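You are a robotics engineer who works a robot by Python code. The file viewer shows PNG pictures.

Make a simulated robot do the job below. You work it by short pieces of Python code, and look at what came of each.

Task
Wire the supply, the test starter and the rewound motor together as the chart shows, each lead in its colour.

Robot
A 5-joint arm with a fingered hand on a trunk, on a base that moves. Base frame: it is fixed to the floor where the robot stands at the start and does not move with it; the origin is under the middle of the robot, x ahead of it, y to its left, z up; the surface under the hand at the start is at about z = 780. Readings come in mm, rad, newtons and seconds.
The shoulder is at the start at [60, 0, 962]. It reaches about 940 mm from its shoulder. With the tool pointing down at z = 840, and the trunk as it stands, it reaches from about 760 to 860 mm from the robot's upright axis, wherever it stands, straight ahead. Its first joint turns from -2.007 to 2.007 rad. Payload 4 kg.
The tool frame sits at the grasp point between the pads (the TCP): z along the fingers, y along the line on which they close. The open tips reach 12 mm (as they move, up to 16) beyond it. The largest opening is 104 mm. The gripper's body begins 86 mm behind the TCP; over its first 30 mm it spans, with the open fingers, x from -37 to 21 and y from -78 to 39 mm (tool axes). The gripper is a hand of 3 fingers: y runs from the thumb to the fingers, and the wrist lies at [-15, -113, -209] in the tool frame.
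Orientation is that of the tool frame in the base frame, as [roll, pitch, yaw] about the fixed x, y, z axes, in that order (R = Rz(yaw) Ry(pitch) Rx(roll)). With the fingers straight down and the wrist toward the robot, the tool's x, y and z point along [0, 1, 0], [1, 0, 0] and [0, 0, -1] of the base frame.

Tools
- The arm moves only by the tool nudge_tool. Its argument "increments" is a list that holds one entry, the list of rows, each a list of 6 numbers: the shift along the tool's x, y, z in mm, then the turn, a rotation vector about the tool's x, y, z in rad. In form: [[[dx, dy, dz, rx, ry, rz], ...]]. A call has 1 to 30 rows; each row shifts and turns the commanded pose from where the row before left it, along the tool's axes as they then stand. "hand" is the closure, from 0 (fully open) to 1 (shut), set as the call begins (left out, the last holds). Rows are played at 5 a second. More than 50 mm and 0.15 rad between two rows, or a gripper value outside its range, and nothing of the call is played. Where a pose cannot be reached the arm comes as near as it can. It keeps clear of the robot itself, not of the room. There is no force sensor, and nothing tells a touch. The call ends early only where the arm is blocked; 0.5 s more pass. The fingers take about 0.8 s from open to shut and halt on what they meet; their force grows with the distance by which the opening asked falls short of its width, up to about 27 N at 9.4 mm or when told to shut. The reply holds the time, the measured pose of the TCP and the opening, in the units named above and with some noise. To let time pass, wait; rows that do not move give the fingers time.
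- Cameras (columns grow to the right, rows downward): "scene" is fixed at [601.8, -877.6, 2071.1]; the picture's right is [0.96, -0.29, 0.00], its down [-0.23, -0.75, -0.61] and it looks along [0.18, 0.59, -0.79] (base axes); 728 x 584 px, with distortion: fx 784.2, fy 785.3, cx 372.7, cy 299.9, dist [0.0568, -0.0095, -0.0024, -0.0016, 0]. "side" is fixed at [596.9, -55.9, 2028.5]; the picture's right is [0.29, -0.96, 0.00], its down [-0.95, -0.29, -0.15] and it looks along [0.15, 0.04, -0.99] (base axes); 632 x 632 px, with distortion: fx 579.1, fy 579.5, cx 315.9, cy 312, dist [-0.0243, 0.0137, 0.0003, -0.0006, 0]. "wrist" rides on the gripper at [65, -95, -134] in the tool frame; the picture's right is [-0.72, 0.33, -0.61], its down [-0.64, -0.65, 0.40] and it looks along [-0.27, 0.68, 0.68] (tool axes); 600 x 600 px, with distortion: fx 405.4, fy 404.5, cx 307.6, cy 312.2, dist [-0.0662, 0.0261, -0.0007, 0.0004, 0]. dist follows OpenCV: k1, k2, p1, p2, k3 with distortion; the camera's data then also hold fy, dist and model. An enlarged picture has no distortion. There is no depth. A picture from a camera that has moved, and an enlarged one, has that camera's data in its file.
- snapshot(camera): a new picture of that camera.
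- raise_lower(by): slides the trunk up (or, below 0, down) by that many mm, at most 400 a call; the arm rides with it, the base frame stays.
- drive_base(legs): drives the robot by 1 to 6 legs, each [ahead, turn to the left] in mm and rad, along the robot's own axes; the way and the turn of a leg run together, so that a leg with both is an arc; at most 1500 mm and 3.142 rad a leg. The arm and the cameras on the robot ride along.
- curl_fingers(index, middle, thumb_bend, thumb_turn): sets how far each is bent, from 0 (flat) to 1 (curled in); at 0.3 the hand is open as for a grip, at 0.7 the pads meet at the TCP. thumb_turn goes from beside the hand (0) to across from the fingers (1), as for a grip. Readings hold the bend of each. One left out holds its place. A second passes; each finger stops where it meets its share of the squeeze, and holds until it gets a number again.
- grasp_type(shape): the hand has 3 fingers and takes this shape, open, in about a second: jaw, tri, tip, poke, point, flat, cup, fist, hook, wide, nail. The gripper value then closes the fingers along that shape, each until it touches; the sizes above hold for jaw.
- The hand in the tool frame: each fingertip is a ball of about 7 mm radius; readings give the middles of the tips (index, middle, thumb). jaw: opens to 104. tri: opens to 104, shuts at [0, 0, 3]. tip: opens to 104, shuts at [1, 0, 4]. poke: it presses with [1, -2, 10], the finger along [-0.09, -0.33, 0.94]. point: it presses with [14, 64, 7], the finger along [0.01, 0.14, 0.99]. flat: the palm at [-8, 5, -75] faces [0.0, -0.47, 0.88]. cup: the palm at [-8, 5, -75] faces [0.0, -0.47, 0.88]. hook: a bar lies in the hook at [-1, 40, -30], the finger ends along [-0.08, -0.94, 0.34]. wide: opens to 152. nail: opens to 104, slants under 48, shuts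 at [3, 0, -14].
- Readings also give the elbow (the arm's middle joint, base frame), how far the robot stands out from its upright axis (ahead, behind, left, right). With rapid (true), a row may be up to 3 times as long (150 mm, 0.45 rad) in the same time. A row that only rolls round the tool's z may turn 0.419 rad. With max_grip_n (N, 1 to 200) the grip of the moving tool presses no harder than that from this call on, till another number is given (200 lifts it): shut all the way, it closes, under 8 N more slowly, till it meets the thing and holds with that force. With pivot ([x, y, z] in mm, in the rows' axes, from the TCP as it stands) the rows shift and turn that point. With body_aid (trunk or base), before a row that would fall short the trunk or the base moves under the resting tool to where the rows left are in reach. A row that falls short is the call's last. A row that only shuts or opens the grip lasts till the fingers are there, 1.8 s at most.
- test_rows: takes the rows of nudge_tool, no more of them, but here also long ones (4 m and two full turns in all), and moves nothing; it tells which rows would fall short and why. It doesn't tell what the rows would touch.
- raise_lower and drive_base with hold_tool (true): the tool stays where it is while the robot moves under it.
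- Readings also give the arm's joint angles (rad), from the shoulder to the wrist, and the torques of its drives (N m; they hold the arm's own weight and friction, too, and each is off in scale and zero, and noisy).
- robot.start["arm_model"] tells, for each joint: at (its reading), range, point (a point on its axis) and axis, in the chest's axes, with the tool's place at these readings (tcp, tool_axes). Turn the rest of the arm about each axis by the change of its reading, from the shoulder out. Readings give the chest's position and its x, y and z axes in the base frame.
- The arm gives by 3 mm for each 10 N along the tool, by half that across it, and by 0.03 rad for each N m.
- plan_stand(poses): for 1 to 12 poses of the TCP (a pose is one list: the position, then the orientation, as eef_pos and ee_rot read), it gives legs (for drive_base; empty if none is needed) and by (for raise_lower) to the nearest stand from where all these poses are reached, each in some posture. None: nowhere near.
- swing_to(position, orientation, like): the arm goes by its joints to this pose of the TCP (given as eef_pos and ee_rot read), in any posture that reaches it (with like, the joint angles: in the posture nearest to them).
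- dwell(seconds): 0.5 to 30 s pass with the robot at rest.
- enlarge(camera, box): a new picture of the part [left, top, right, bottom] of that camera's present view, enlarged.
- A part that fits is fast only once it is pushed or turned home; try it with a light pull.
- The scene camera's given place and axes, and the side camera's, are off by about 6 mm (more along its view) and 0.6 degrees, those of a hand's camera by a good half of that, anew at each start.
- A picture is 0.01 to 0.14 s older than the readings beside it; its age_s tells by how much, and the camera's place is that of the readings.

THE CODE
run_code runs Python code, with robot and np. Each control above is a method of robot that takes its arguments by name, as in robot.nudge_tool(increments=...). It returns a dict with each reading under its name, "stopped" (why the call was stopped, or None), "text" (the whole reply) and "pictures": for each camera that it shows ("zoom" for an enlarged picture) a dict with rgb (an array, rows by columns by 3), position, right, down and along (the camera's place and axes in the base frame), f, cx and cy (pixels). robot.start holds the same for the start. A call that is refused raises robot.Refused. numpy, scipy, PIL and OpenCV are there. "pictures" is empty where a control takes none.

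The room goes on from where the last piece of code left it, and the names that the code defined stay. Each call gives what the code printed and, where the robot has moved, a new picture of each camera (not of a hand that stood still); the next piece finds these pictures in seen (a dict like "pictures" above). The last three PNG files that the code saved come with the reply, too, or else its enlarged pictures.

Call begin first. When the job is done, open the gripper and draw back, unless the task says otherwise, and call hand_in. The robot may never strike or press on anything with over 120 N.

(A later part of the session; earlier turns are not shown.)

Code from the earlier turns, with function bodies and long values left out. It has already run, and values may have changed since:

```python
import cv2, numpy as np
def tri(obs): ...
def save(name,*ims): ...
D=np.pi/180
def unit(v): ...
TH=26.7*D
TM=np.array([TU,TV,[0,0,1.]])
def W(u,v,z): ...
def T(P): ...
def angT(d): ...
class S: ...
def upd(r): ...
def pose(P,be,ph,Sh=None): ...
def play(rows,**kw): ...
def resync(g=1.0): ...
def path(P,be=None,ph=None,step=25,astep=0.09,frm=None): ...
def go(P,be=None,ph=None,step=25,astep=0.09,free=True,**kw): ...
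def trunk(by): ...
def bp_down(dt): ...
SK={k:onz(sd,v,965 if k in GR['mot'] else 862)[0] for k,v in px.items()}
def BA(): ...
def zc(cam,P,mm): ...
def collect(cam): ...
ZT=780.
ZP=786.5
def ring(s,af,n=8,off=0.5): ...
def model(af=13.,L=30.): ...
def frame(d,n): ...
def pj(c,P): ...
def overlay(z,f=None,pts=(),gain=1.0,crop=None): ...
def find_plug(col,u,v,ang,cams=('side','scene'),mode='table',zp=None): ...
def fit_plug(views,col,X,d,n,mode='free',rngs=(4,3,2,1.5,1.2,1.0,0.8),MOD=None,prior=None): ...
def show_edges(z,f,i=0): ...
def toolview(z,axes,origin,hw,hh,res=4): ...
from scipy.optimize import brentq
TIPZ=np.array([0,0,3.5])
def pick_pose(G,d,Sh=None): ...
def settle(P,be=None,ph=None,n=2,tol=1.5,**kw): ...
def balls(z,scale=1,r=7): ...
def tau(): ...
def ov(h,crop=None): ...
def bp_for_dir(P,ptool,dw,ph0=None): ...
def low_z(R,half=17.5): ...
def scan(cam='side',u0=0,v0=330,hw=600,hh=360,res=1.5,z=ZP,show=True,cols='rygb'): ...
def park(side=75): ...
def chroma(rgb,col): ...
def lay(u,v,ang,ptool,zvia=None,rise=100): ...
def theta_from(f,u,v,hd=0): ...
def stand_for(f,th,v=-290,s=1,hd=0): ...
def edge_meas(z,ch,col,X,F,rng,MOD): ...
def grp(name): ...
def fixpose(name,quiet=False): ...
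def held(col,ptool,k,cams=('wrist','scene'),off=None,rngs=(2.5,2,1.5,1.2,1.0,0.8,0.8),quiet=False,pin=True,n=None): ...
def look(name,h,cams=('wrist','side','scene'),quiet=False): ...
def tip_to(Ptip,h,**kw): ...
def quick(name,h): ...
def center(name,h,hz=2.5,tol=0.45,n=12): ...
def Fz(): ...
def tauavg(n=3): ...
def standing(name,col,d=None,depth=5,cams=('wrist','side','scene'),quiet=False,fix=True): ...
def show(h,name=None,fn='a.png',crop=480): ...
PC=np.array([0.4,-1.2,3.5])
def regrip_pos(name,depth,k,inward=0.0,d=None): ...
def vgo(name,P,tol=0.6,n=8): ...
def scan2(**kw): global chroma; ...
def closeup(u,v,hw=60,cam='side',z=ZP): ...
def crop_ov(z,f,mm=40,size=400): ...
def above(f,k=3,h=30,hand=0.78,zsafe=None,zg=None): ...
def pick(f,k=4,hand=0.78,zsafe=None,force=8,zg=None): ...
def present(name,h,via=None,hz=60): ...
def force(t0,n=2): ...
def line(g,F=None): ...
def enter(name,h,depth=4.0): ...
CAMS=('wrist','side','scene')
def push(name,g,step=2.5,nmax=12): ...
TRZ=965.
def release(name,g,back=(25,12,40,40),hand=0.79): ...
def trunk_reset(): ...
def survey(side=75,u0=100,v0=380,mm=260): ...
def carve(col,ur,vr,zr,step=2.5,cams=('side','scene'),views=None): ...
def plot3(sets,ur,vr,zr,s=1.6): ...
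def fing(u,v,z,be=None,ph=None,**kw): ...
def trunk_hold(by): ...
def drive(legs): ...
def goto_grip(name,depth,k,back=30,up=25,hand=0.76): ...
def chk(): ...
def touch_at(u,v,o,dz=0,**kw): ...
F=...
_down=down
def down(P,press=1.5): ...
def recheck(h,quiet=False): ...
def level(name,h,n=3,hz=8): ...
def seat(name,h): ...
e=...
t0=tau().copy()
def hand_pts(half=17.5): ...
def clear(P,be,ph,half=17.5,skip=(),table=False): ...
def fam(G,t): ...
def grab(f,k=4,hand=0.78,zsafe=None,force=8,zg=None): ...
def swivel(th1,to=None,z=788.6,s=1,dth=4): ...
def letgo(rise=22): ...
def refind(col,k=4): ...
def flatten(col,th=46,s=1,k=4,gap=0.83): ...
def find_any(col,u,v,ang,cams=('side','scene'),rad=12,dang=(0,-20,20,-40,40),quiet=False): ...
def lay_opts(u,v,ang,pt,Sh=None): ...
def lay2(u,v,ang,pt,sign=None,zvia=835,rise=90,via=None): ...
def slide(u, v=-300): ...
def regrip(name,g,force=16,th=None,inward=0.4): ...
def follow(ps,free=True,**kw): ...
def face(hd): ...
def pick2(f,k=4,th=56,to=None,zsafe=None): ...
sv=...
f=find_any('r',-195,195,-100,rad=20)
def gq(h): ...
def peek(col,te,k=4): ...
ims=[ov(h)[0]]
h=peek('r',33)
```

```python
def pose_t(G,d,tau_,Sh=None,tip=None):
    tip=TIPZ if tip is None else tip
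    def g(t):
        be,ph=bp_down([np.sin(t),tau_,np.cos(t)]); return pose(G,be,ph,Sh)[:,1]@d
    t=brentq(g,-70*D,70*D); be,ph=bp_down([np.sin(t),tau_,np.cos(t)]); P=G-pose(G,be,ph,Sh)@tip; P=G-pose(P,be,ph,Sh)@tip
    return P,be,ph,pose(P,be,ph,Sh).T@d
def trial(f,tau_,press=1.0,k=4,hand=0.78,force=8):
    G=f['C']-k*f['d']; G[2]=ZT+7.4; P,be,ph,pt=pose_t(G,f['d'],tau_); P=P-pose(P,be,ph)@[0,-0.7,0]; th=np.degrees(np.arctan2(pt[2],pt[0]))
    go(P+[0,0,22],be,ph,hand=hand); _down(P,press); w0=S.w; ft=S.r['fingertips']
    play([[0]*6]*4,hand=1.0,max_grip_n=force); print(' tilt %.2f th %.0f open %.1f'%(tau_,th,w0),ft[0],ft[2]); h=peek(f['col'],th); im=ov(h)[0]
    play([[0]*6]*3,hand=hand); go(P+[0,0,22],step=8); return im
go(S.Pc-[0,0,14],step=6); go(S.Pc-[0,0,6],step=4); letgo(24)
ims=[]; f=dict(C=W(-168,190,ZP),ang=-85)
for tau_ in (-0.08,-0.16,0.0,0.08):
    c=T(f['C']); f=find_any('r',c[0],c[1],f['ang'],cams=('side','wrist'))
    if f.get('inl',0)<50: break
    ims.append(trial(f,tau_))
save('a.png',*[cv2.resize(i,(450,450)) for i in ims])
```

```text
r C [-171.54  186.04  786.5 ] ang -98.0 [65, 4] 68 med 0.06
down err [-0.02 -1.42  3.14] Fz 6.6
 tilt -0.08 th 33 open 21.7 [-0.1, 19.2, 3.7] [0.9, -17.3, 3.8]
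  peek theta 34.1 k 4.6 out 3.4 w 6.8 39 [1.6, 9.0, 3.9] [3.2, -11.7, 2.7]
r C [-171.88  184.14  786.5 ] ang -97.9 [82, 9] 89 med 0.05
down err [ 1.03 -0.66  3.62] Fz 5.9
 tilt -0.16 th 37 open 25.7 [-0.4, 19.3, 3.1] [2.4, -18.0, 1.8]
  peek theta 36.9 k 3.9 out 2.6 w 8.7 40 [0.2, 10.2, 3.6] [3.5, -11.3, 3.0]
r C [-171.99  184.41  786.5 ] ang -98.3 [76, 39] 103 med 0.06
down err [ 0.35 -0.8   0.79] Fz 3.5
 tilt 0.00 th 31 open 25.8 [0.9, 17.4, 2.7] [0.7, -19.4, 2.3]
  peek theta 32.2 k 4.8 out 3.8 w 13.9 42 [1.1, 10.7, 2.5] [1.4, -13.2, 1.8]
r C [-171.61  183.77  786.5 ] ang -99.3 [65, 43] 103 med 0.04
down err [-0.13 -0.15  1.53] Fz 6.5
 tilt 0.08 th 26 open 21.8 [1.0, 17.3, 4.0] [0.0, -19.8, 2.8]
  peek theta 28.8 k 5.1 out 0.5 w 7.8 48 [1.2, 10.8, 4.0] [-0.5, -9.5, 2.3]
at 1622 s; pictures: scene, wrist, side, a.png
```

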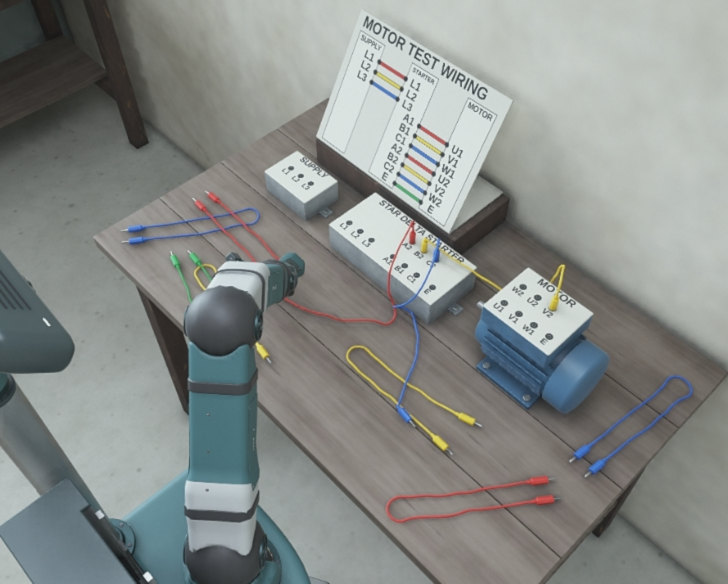

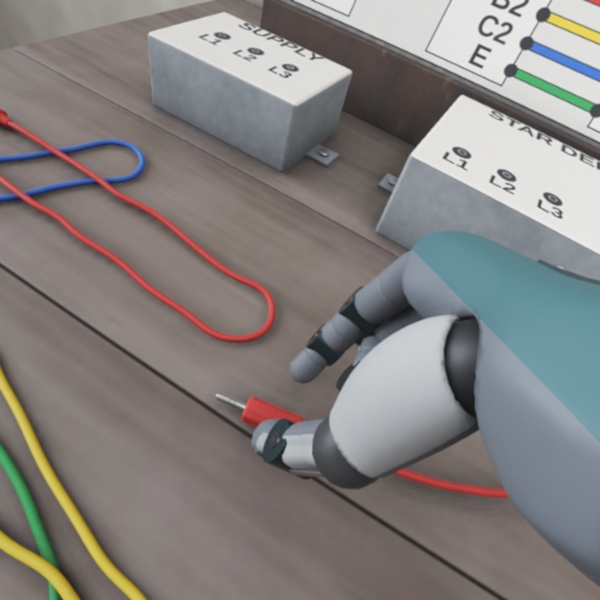

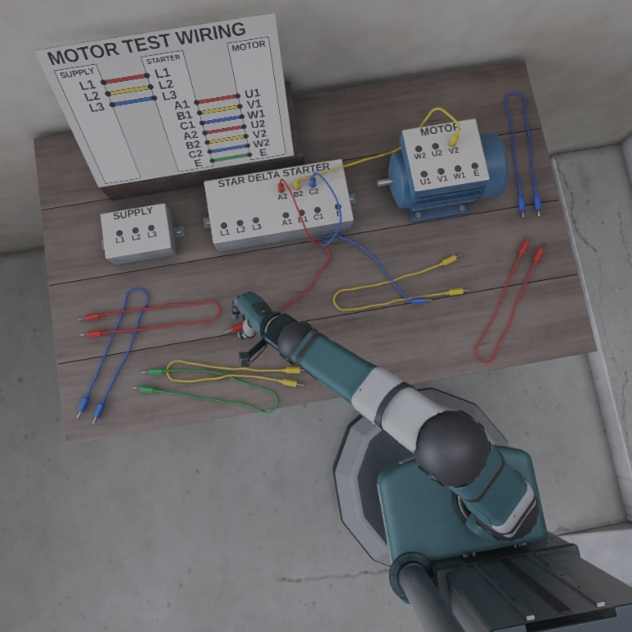

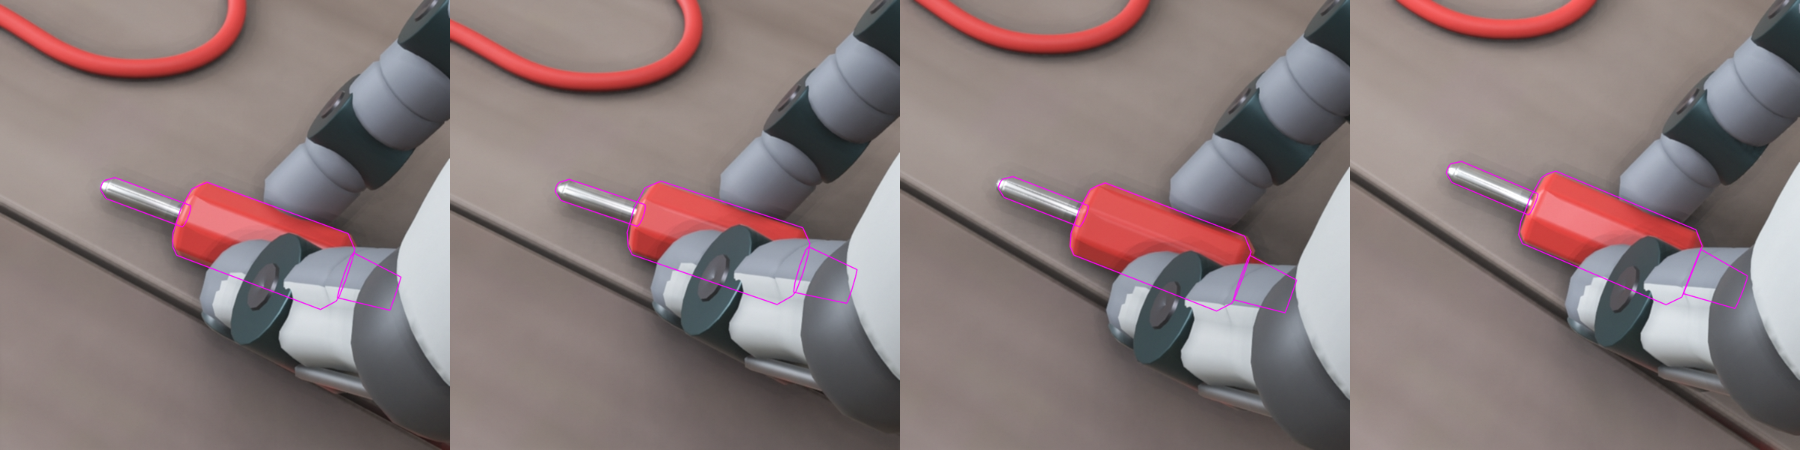

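```python
TN=np.array([2.3,0,-14.6])
go(S.Pc+[0,0,50]); upd(robot.grasp_type(shape='nail')); play([[0]*6]*4,hand=0.77,max_grip_n=5); print(S.w,S.r['fingertips'])
c=T(f['C']); f=find_any('r',c[0],c[1],f['ang'],cams=('side','wrist'))
G=f['C']-4*f['d']; G[2]=ZT+8; P,be,ph,pt=pose_t(G,f['d'],0,tip=TN); print(pt)
go(P+[0,0,25],be,ph); settle(P+[0,0,15]); _down(P,0.5); a=zc('wrist',G,35); s0=zc('scene',G,40); print(S.r['fingertips'])
play([[0]*6]*5,hand=1.0,max_grip_n=6); print(S.w,S.r['fingertips']); b=zc('wrist',G,35)
go(P+[0,0,8],step=4); go(P+[0,0,25],step=8); print(S.w,S.r['fingertips']); c_=zc('wrist',G+[0,0,25],35)
save('a.png',a,b,c_); save('b.png',s0,zc('side',G+[0,0,25],40))
```

```text
23.3 [[2.0, 19.0, -13.3], [-9.6, -4.0, -46.4], [2.4, -20.1, -16.2]]
r C [-172.74  182.25  786.5 ] ang -100.8 [38, 44] 65 med 0.12
[0.88 0.01 0.47]
down err [ 0.66 -0.46  0.09] Fz 3.2
[[2.0, 19.0, -13.3], [-9.6, -4.0, -46.4], [2.4, -20.1, -16.2]]
8.5 [[3.9, 10.4, -13.6], [-9.2, -3.9, -52.1], [3.4, -12.8, -16.2]]
7.7 [[2.6, 9.9, -12.4], [-8.8, -2.4, -53.4], [3.1, -13.4, -15.0]]
at 1634 s; pictures: scene, wrist, side, a.png, b.png
```

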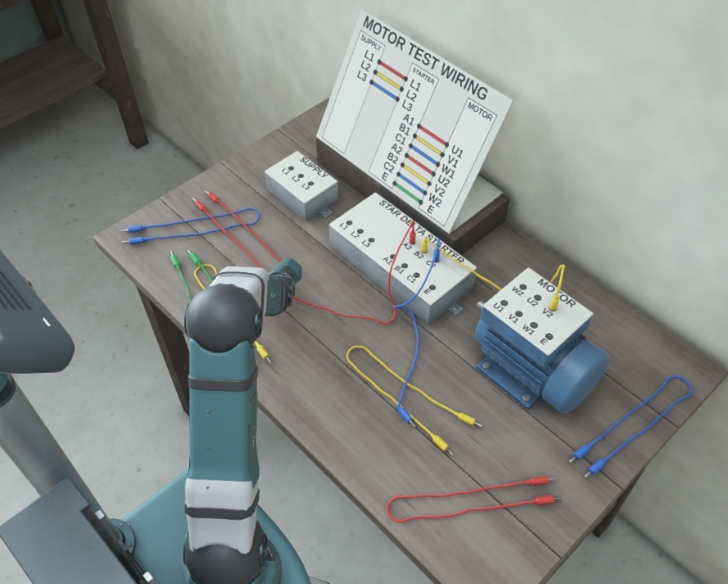

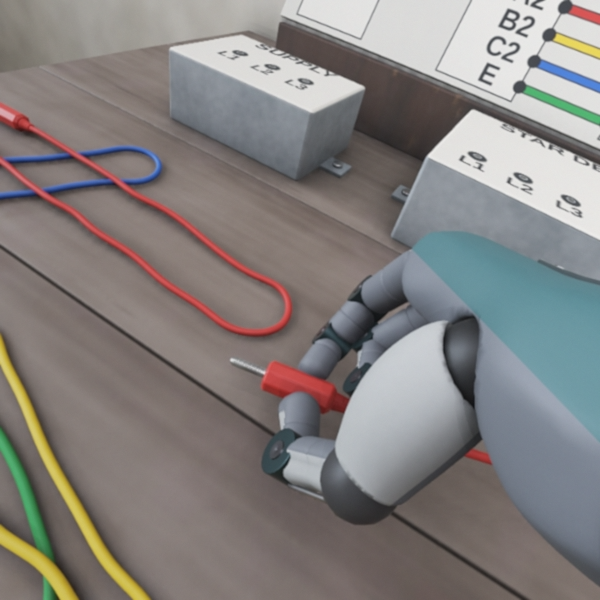

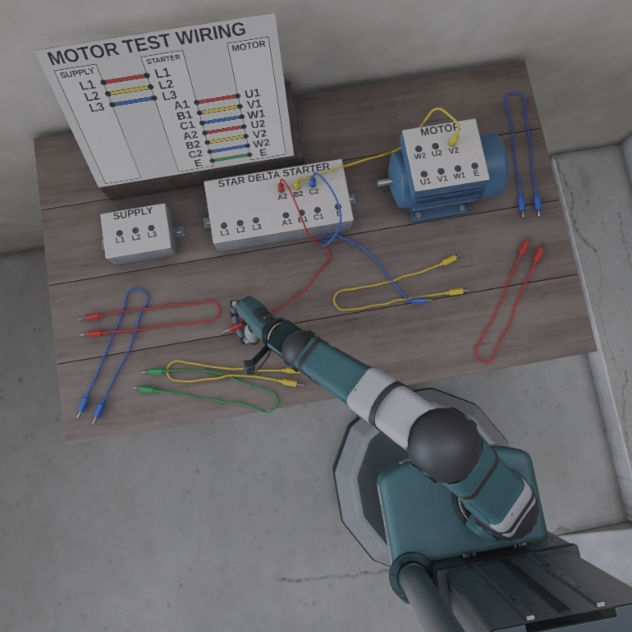

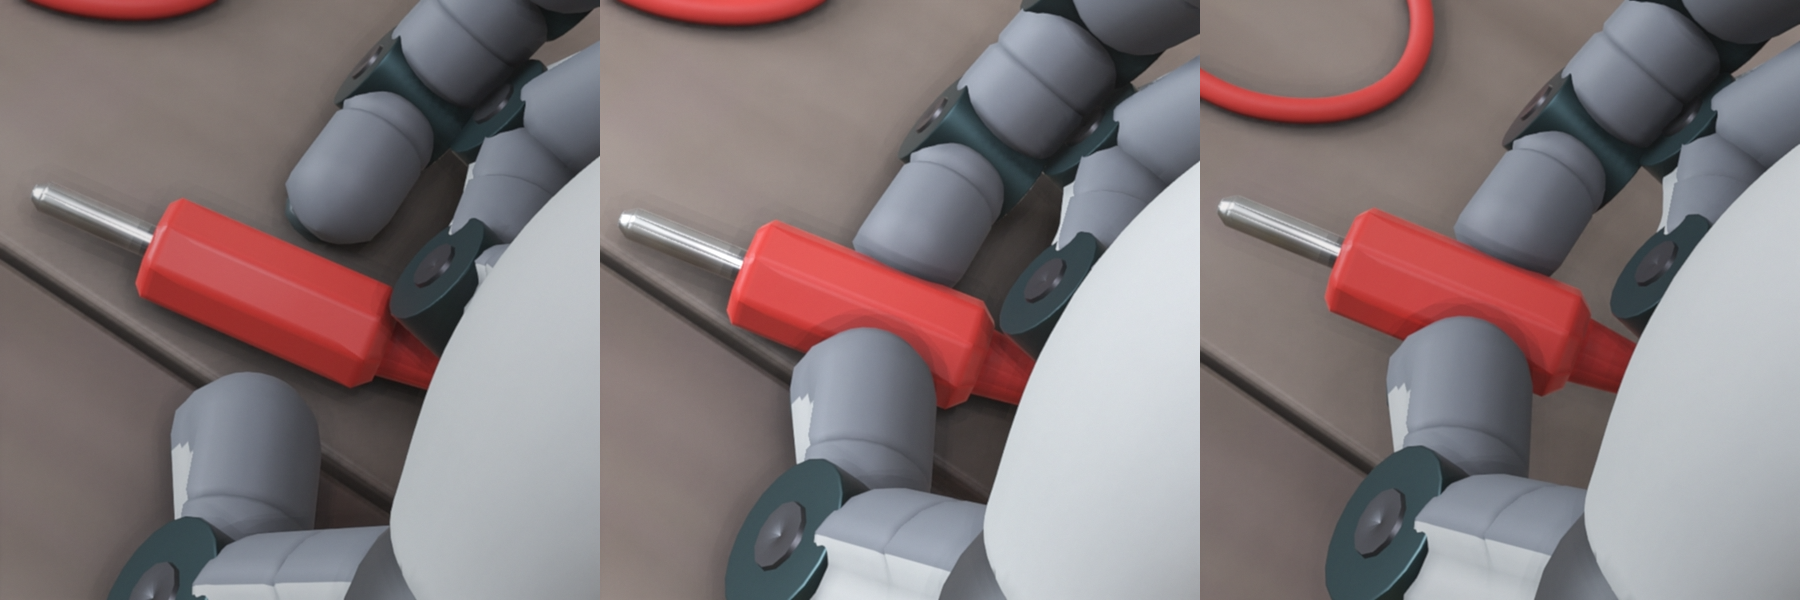

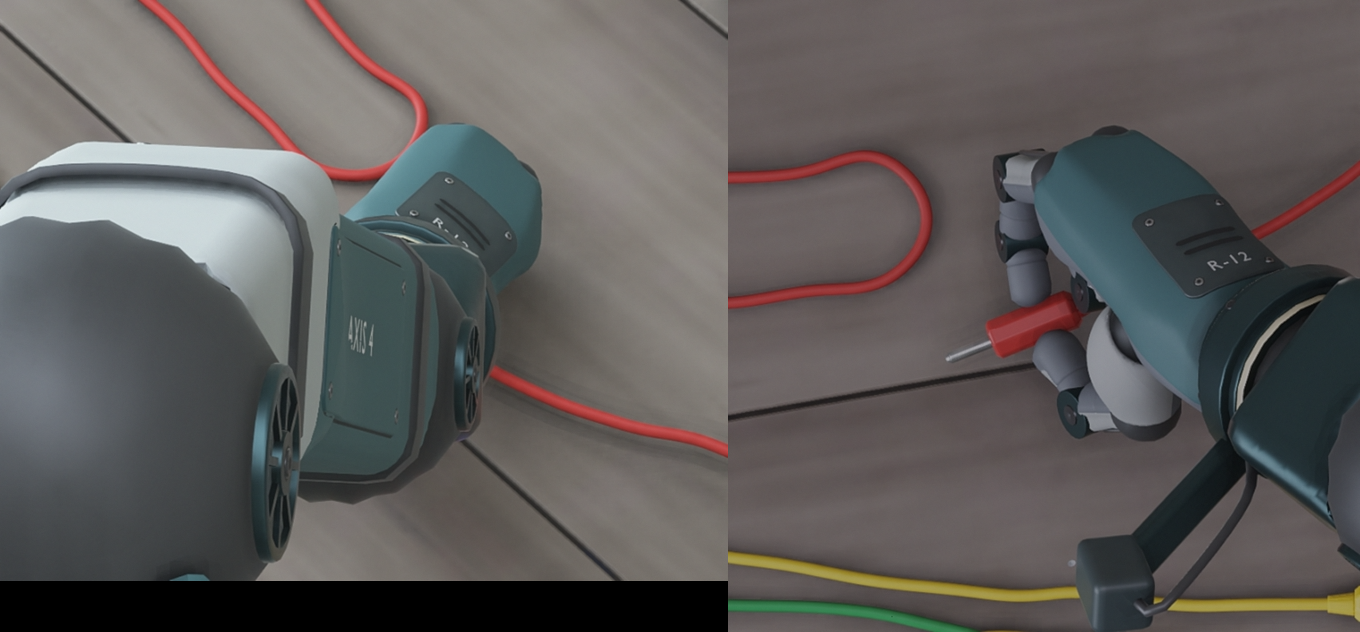

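```python
TT=np.array([0,0,3.5]); PCT=PC.copy(); SHAPE='nail'; TIPZ=TN.copy()
def peek(h,cams=('wrist','side','scene')):
    h2=held(h['col'],h['pt'],h['k'],cams=cams,pin=False,off=h['off'],rngs=(4,3,2,1.5,1.2,1.0,0.8,0.8),quiet=True)
    if 'X' not in h2: print('  no fit'); return h
    print('  peek theta %.1f k %.1f out %.1f y %.1f w %.1f'%(np.degrees(np.arctan2(h2['pt'][2],h2['pt'][0])),h2['k'],gq(h2),h2['off'][1],S.w),h2['n'],h2['inl'],S.r['fingertips'][0],S.r['fingertips'][2]); return h2
h=peek(dict(col='r',pt=pt,k=4,off=np.array([0,-1.,0]))); ims=[ov(h)[0]]
play([[0]*6]*2,hand=1.0,max_grip_n=8); h=peek(h)
go(W(-140,215,880),step=15); h=peek(h); ims.append(ov(h)[0])
go(W(-130,230,1000),step=20); h=peek(h); ims.append(ov(h)[0])
save('a.png',*ims); save('b.png',zc('scene',W(0,330,900),220),zc('side',W(0,330,900),220))
```

```text
peek theta 29.0 k 4.6 out 1.9 y -2.0 w 7.7 [62, 49, 0] 105 [2.6, 9.9, -12.4] [3.1, -13.4, -15.0]
  peek theta 28.9 k 4.7 out 2.2 y -1.7 w 7.7 [63, 50, 0] 108 [2.6, 9.9, -12.4] [3.1, -13.4, -15.0]
  peek theta 28.3 k 4.5 out -0.7 y -3.7 w 7.7 [62, 51, 0] 102 [2.6, 9.9, -12.4] [3.1, -13.4, -15.0]
  peek theta 24.2 k 4.5 out 3.8 y -0.8 w 7.5 [61, 52, 0] 106 [2.6, 9.9, -12.4] [3.1, -13.4, -15.0]
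at 1639 s; pictures: scene, wrist, side, a.png, b.png
```

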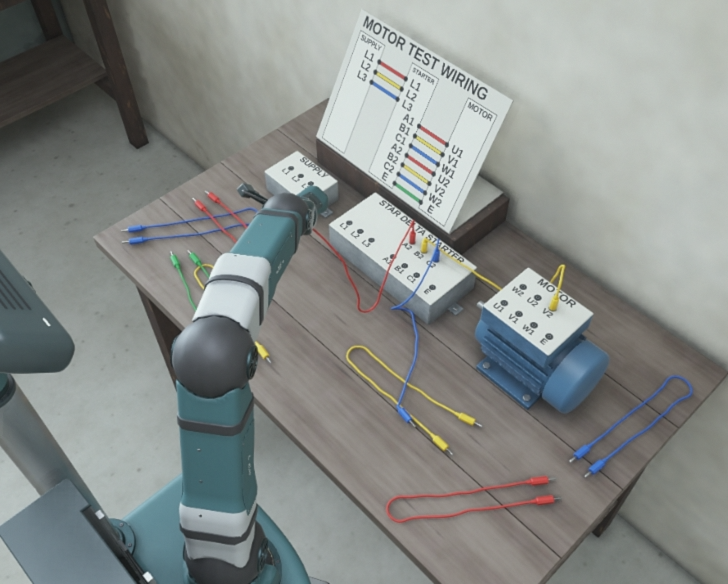

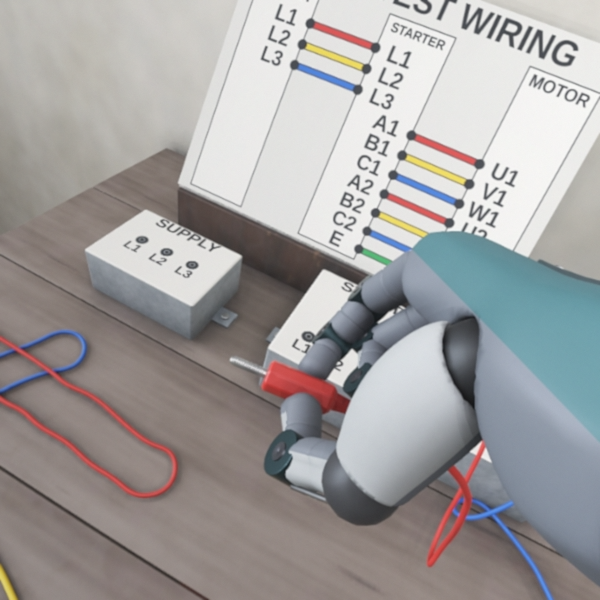

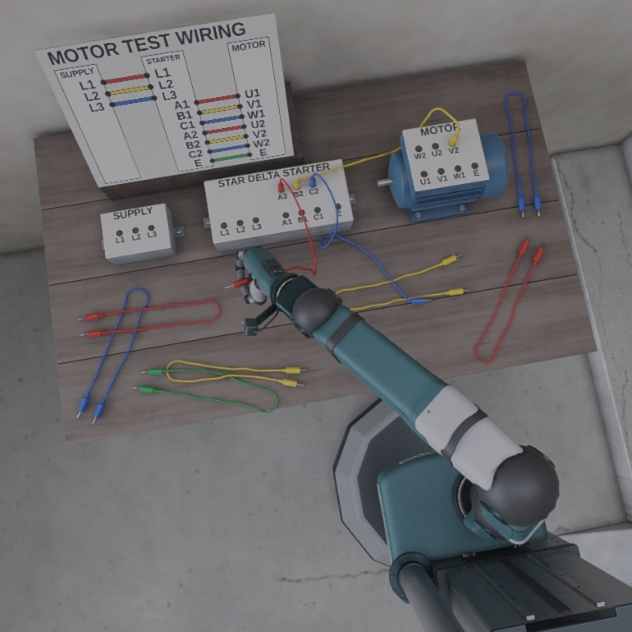

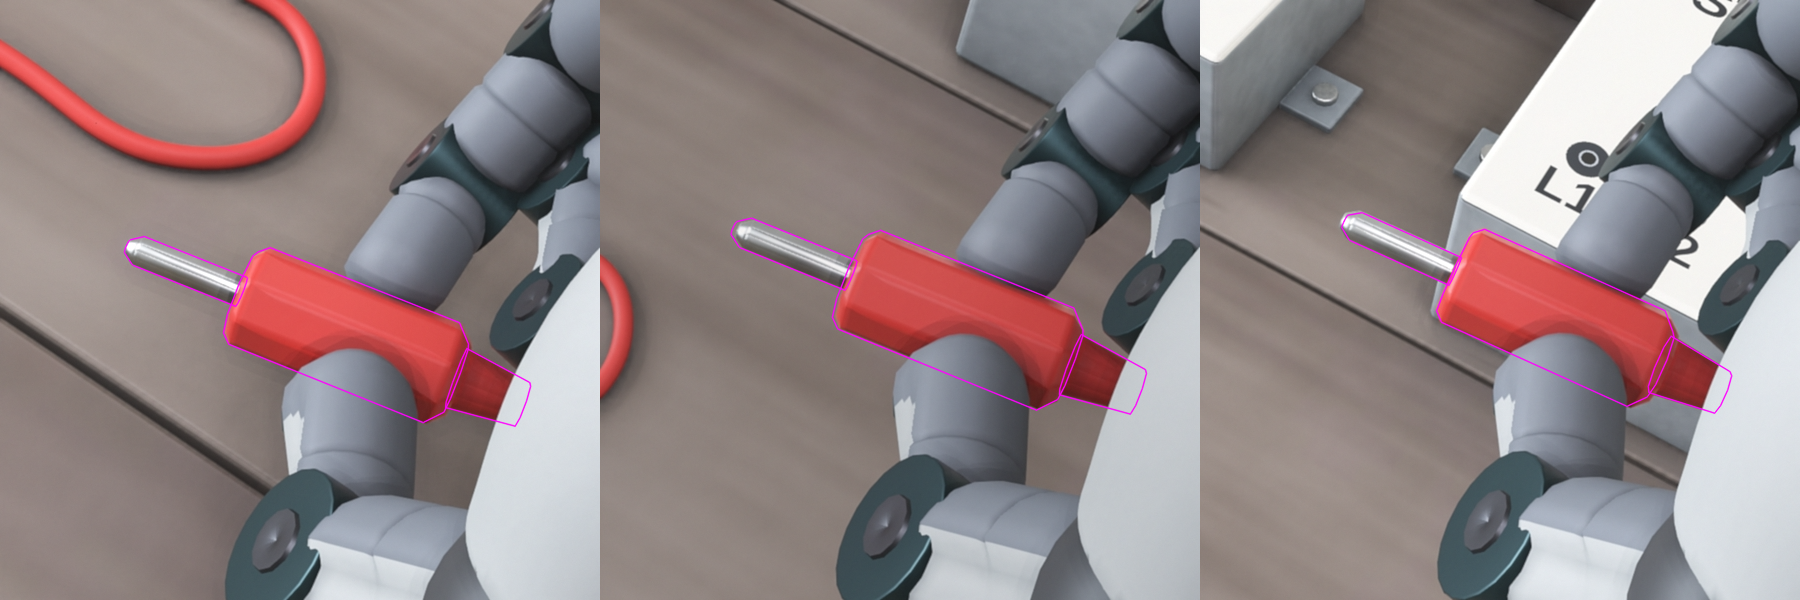

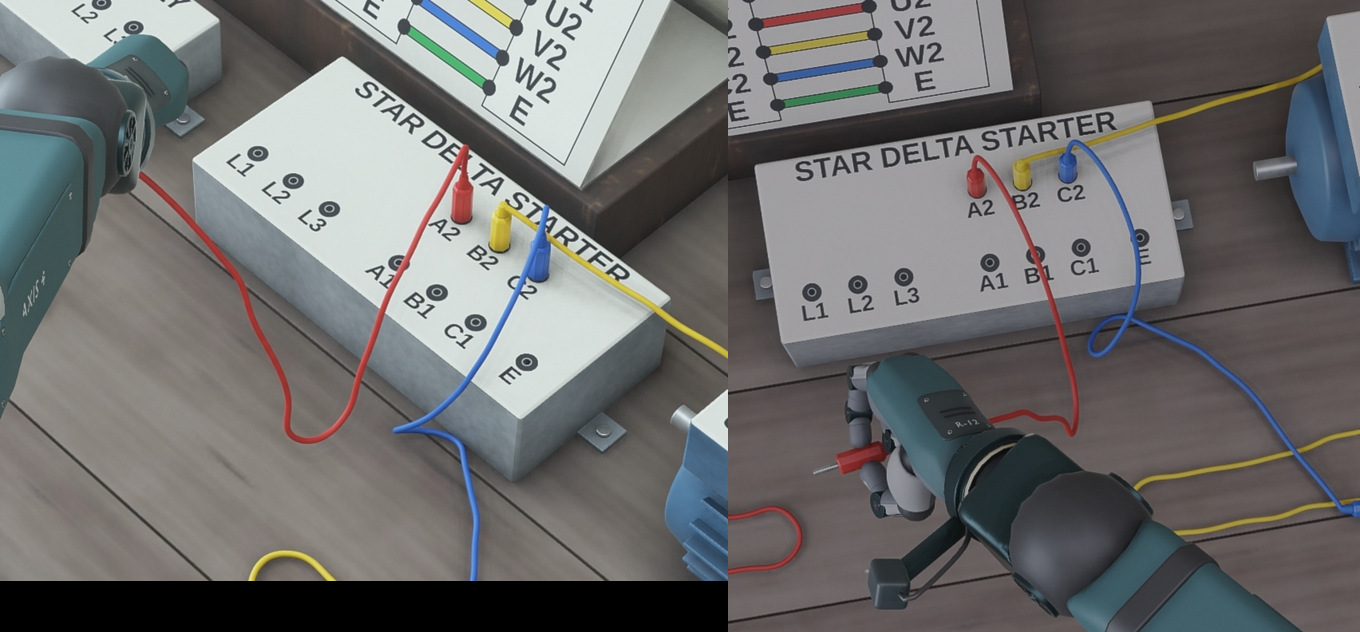

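```python
trunk(200); chk(); go(W(-70,330,1280),step=20); chk(); a=zc('scene',W(20,420,1000),220)
go(W(70,430,1270),step=20); chk(); b=zc('scene',W(60,440,1000),220)
h=recheck(h); save('b.png',a,b); save('c.png',zc('side',W(40,420,950),200))
```

```text
held: theta 15.2 pt [0.96 0.01 0.26] k 4.2 off [-0.98 -0.82  3.63] tt [35.26 -0.43 -1.72] [61] 51 dil [-0.12]
at 1649 s; pictures: scene, wrist, side, b.png, c.png
```

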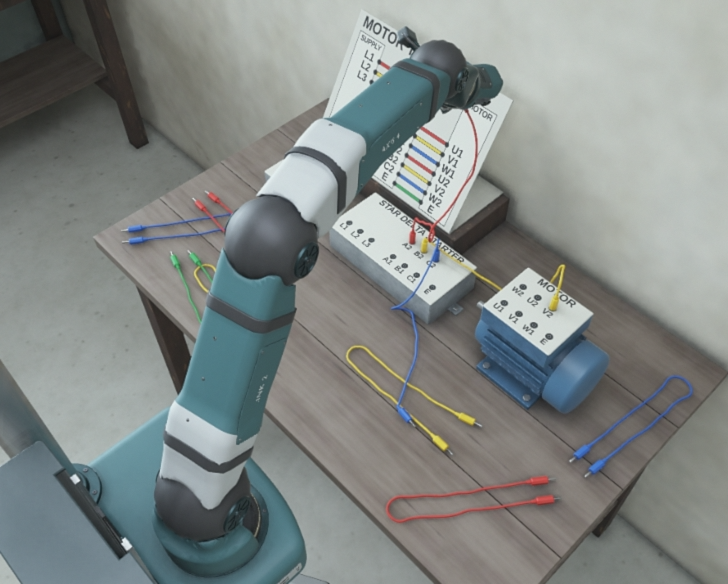

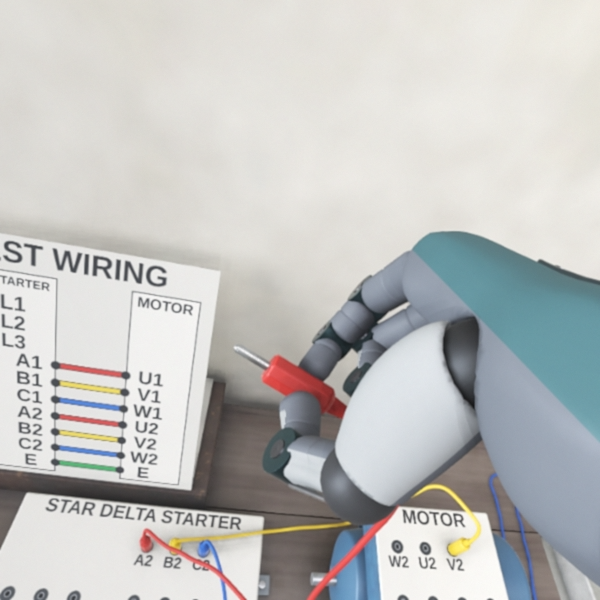

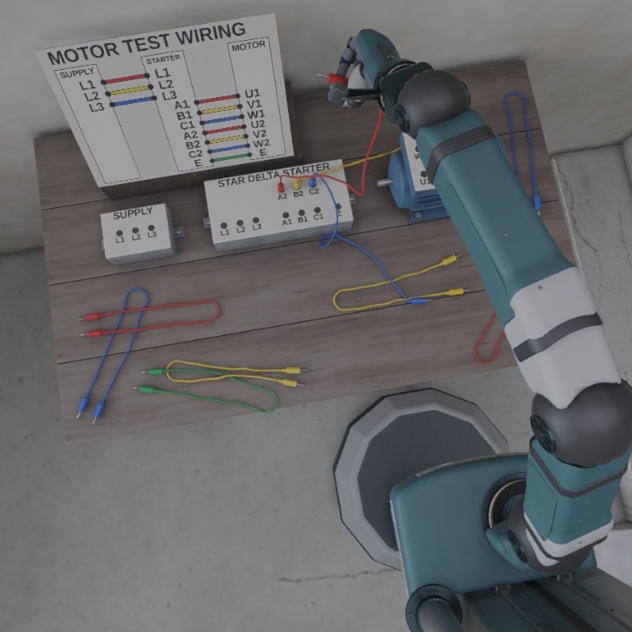

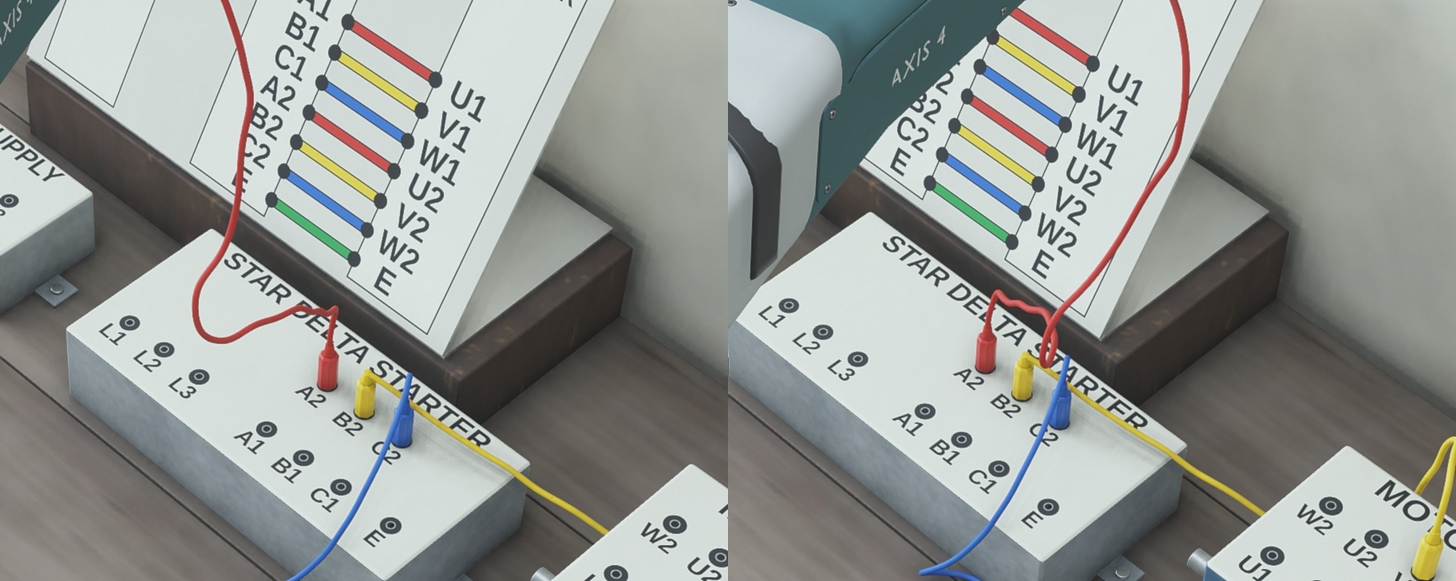

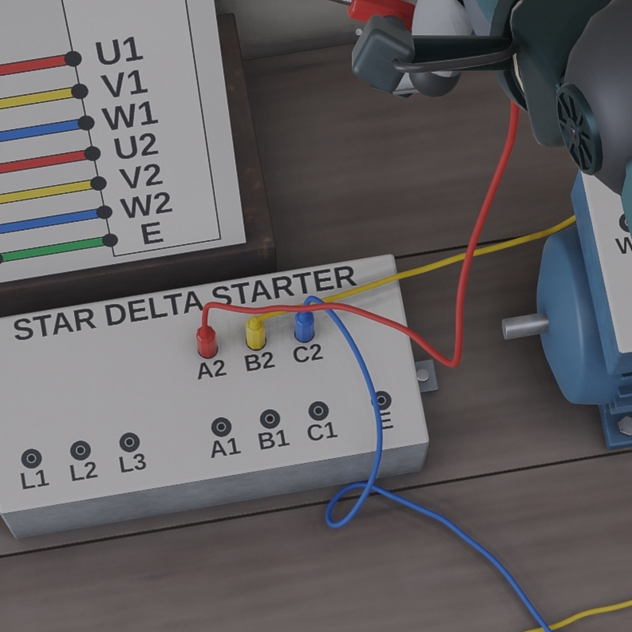

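```python
bi,fi=bp_down([np.cos(25*D),0,np.sin(25*D)])
go(W(170,530,1220),step=20); chk(); go(W(190,530,1190),bi,fi,astep=0.1); h=recheck(h)
trunk(-120); h=recheck(h)
save('b.png',zc('side',W(160,470,980),220),zc('scene',W(160,470,980),220))
```

```text
held: theta 2.4 pt [1.   0.01 0.04] k 4.3 off [-0.14 -0.83  3.52] tt [37.38 -0.55 -9.62] [59] 58 dil [-0.09]
held: theta 3.1 pt [1.   0.01 0.05] k 4.3 off [-0.18 -0.83  3.51] tt [37.38 -0.5  -9.19] [60] 59 dil [-0.09]
at 1659 s; pictures: scene, wrist, side, b.png
```

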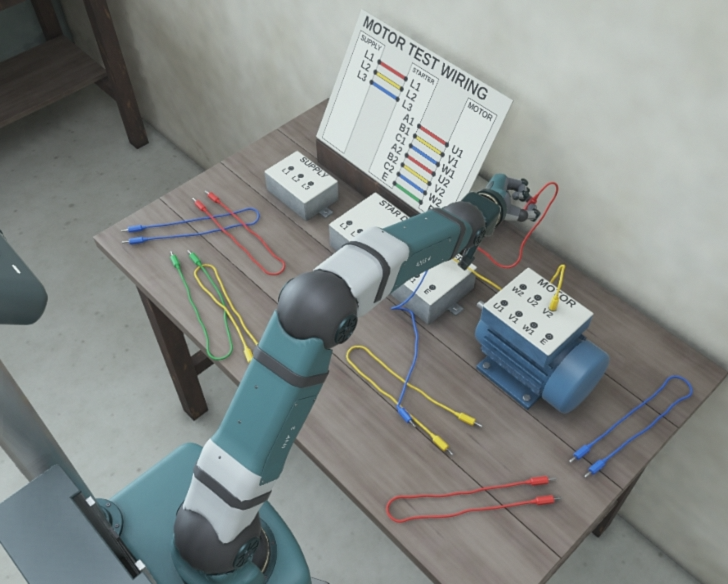

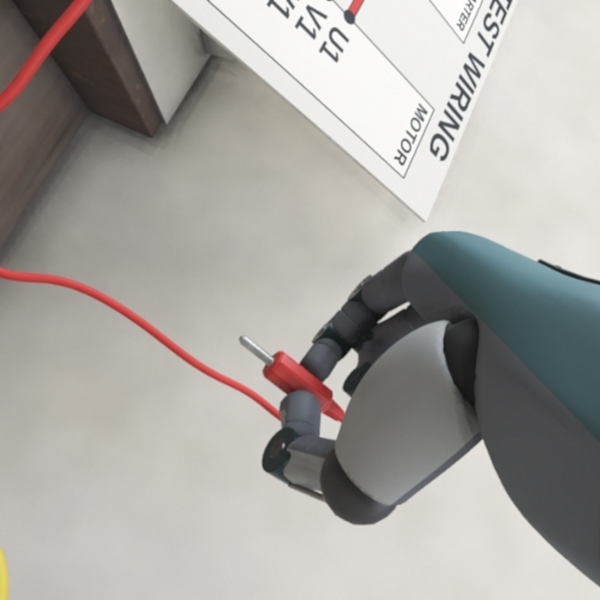

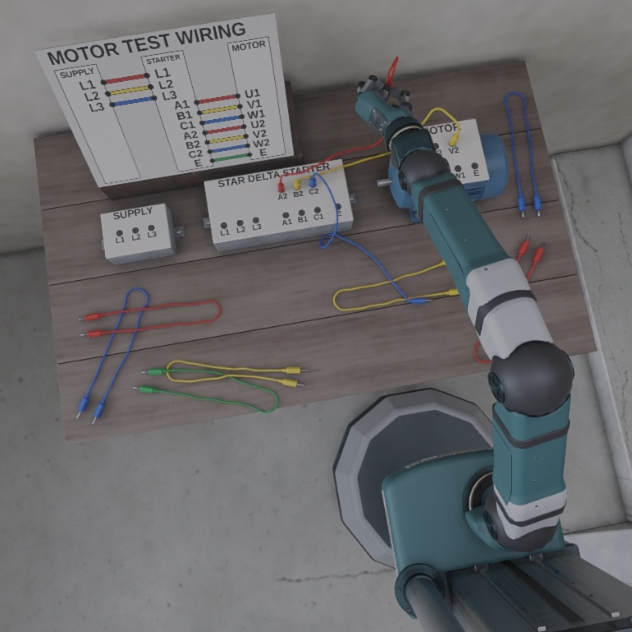

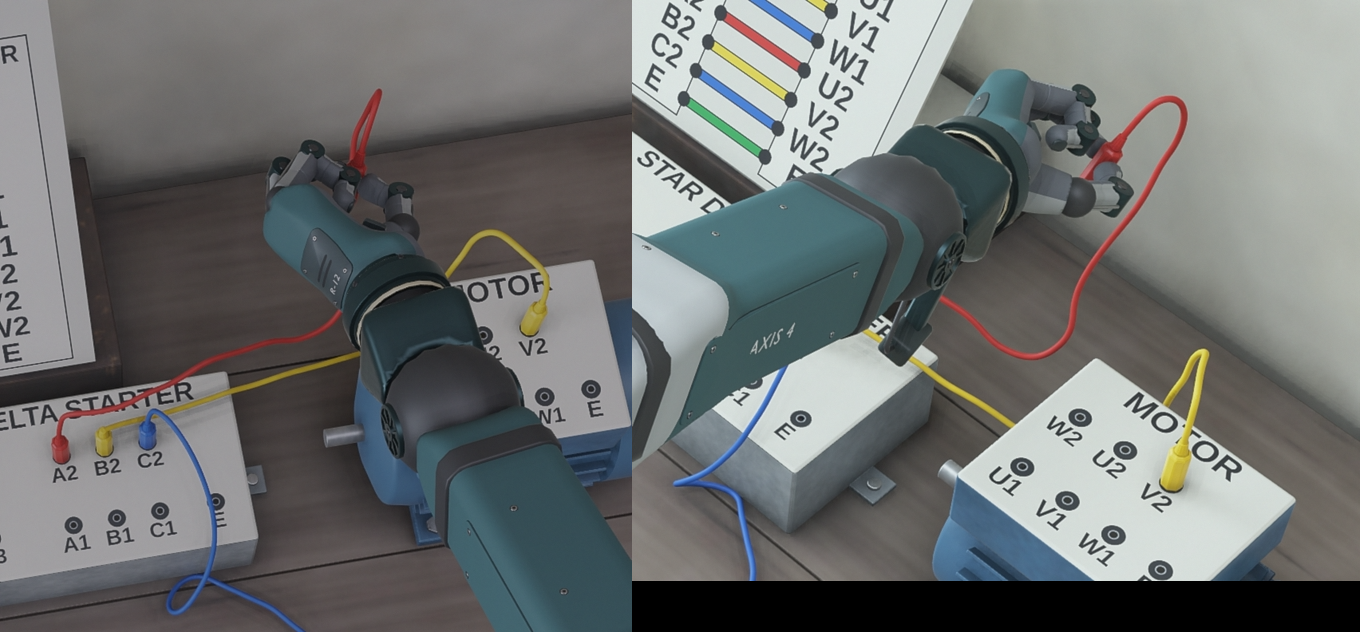

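```python
_hand_tip=hand_pts
def hand_pts(half=17.5):
    if SHAPE=='tip': return _hand_tip(half)
    return np.array([[2,half,-14,8],[2,-half,-15,8],[2,half+18,-18,10],[2,-half-24,-20,11],[3,half+35,-40,11],[3,half+25,-58,11],[0,-half-22,-52,15],[-9,0,-38,10],[-11,40,-38,10],[-3,20,-70,22],[-3,-10,-100,32],[-8,-55,-145,40],[65,-95,-134,28],[-15,-113,-209,55]],float)
def hb(th): return bp_down([np.cos(th*D),0,np.sin(th*D)])
def tip_at(Ptip,h,th=26,**kw):
    be,ph=hb(th); P=Ptip-pose(Ptip,be,ph)@h['tt']; P=Ptip-pose(P,be,ph)@h['tt']
    c=min((clear(p,b,f_,13)[0] for p,b,f_ in path(P,be,ph,12)),key=lambda x:x[1])
    if c[1]<4: raise Exception('too close %s'%(c,))
    return go(P,be,ph,**kw)
go(W(255,500,1050),step=15); tip_at(SK['U2']+[0,0,40],h,step=12); h=recheck(h)
tip_at(SK['U2']+[0,0,12],h,step=8); h=look('U2',h); show(h,'U2'); print(clear(S.Pc-[0,0,28],S.be,S.ph,13))
```

```text
held: theta 4.4 pt [1.   0.   0.08] k 4.4 off [-0.28 -0.75  3.68] tt [37.34 -0.73 -8.21] [59] 59 dil [-0.07]
fixpose ['U1', 'V1', 'W1', 'mE', 'W2', 'U2'] d [ 0.24 -0.43 -0.63] [ 0.01 -0.04 -0.07] rms 0.04
held: theta 2.8 pt [ 1.   -0.02  0.05] k 4.9 off [-0.15 -1.75  2.19] tt [ 37.98  -2.65 -10.67] [55, 23, 50] 122 dil [-0.14  0.03  0.08]
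U2 tip-socket [-0.96 -2.48 12.6 ] tilt [-13.71 -18.28] w 7.5 P-Pc [-0.43  0.28 -0.25]
[('V2', 2.1, 3), ('tbox', 10.0, 3), ('motor', 46.0, 3)]
at 1664 s; pictures: scene, wrist, side, a.png
```

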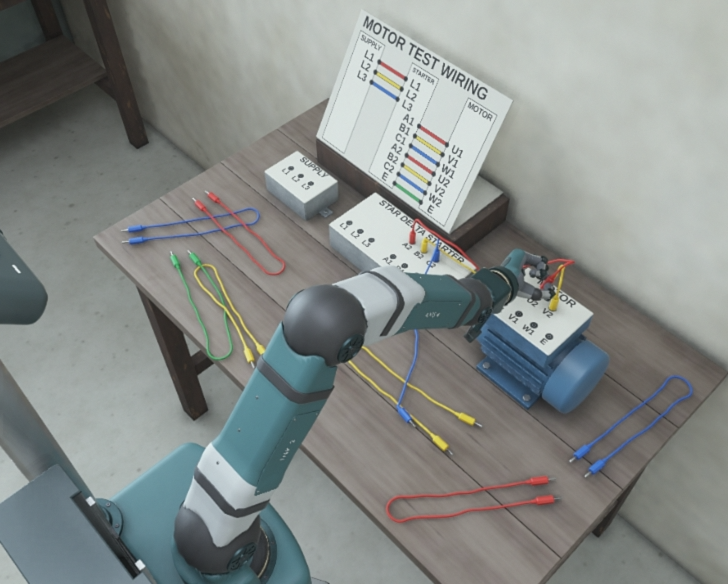

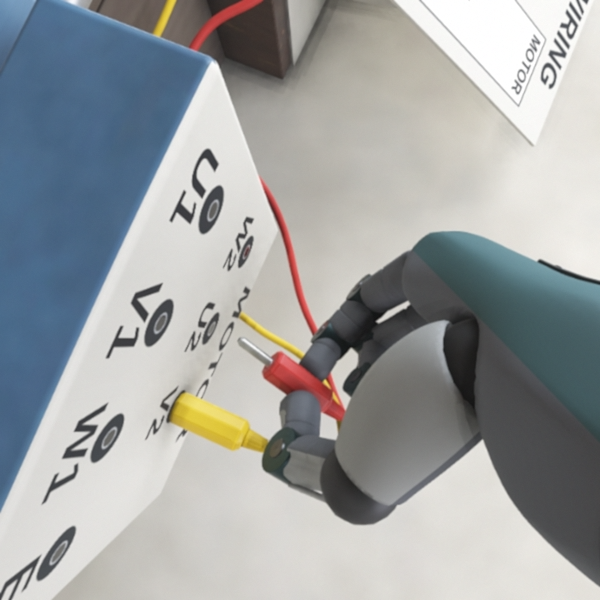

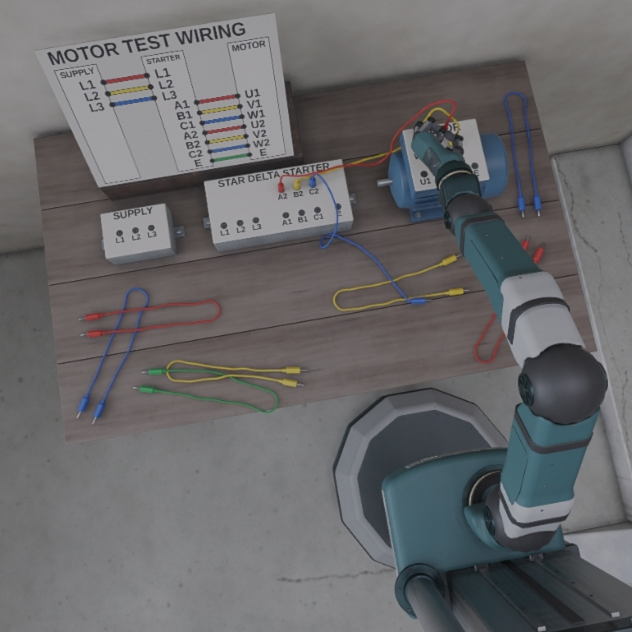

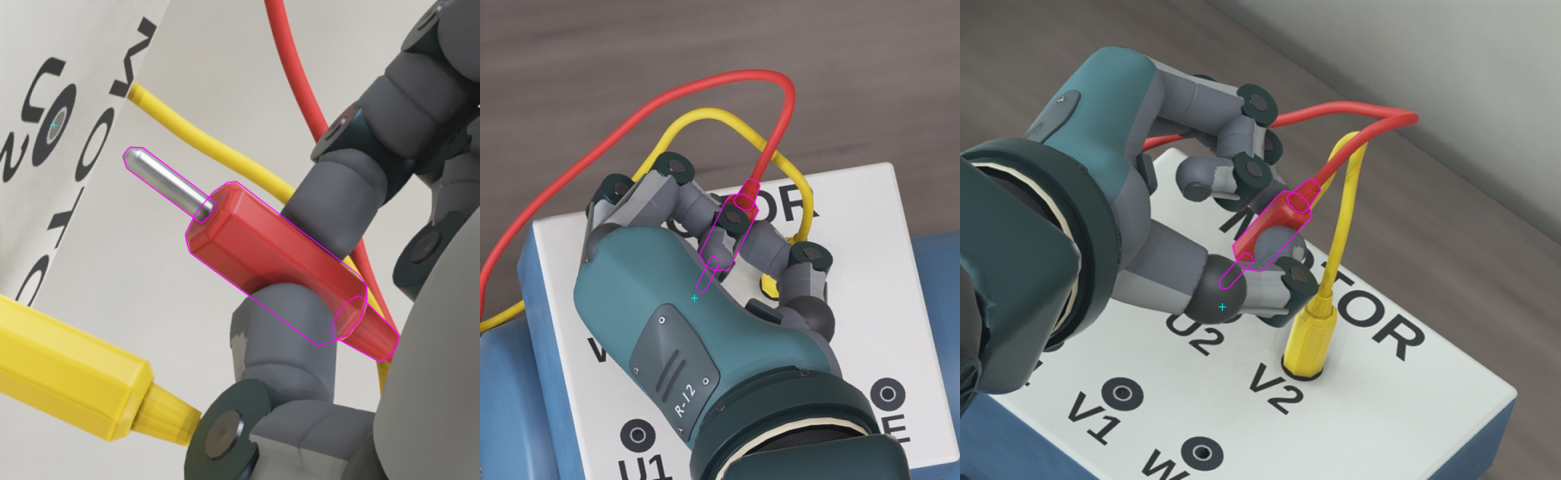

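```python
def center_t(name,h,hz=2.0,tol=0.45,n=12,th=26):
    tip_at(SK[name]+[0,0,hz+3],h,th,step=6,free=False); h=look(name,h,cams=CAMS,quiet=True)
    tip_at(SK[name]+[0,0,hz+1],h,th,step=6,free=False); base=S.Pc.copy(); es=[]
    for i in range(n):
        e=quick(name,h); es.append(e-(S.Pc-base)@TM.T); print('  e',e)
        if np.hypot(*e[:2])<tol+0.03*i and 0.3<e[2]<hz+3: return e,h
        m=np.mean(es,0); tgt=base-(m-[0,0,hz])@TM
        if np.linalg.norm(tgt-S.Pc)<1.6: go(tgt+[0,0,2.5],free=False)
        go(tgt,free=False)
    return e,h
e,h=center_t('U2',h); t0=tauavg(2); trunk(-(e[2]+1.8)); F=force(t0)
h2=look('U2',h,cams=CAMS); print('F',F); show(h2,'U2')
```

```text
Traceback (most recent call last):
  File "code131", line 11, in <module>
    e,h=center_t('U2',h); t0=tauavg(2); trunk(-(e[2]+1.8)); F=force(t0)
        ~~~~~~~~^^^^^^^^
  File "code131", line 2, in center_t
    tip_at(SK[name]+[0,0,hz+3],h,th,step=6,free=False); h=look(name,h,cams=CAMS,quiet=True)
    ~~~~~~^^^^^^^^^^^^^^^^^^^^^^^^^^^^^^^^^^^^^^^^^^^^
  File "code130", line 9, in tip_at
    if c[1]<4: raise Exception('too close %s'%(c,))
               ^^^^^^^^^^^^^^^^^^^^^^^^^^^^^^^^^^^^
Exception: too close ('V2', 2.3, 3)
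at 1664 s; pictures: none, as the robot has not moved
```

```python
vw,vs_,vc=h['views']
Pk,r_=tri([(vs_,np.array([[332/0.7595,257/0.7595]])),(vc,np.array([[333/0.822,287/0.822]]))]); print(S.R.T@(Pk-S.P),r_,T(Pk))
print(T(S.P+S.R@np.array([2,-37,-20])),T(SK['V2']))
z1=zc('scene',Pk,35); z2=zc('side',Pk,35)
save('a.png',overlay(z1,pts=[Pk,S.P+S.R@np.array([2,-37,-20]),SK['V2']+[0,0,39]]),overlay(z2,pts=[Pk,S.P+S.R@np.array([2,-37,-20]),SK['V2']+[0,0,39]],gain=1.4))
for th in (26,20,15):
    be,ph=hb(th); Pt=SK['U2']-[0,0,2]; P=Pt-pose(Pt,be,ph)@h['tt']; R=pose(P,be,ph); print(th,clear(P,be,ph,13),T(P+R@np.array([65,-95,-134])),angT(R[:,2]))
```

```text
[ -3.36 -34.91 -17.92] [1.032764648009551, 1.0327646480094126] [ 313.04  433.47 1007.63]
[ 311.9   428.9  1003.74] [315.64 447.91 954.82]
26 [('V2', -0.5, 3), ('tbox', 23.2, 3), ('motor', 59.4, 3)] [272.86 294.78 982.6 ] 40.08704083867917
20 [('V2', 2.1, 3), ('tbox', 23.8, 3), ('motor', 59.9, 3)] [275.7  292.6  969.61] 38.50364948030489
15 [('V2', 4.6, 3), ('tbox', 24.0, 3), ('motor', 60.0, 3)] [277.97 291.67 958.64] 37.47497275790838
at 1664 s; pictures: a.png
```

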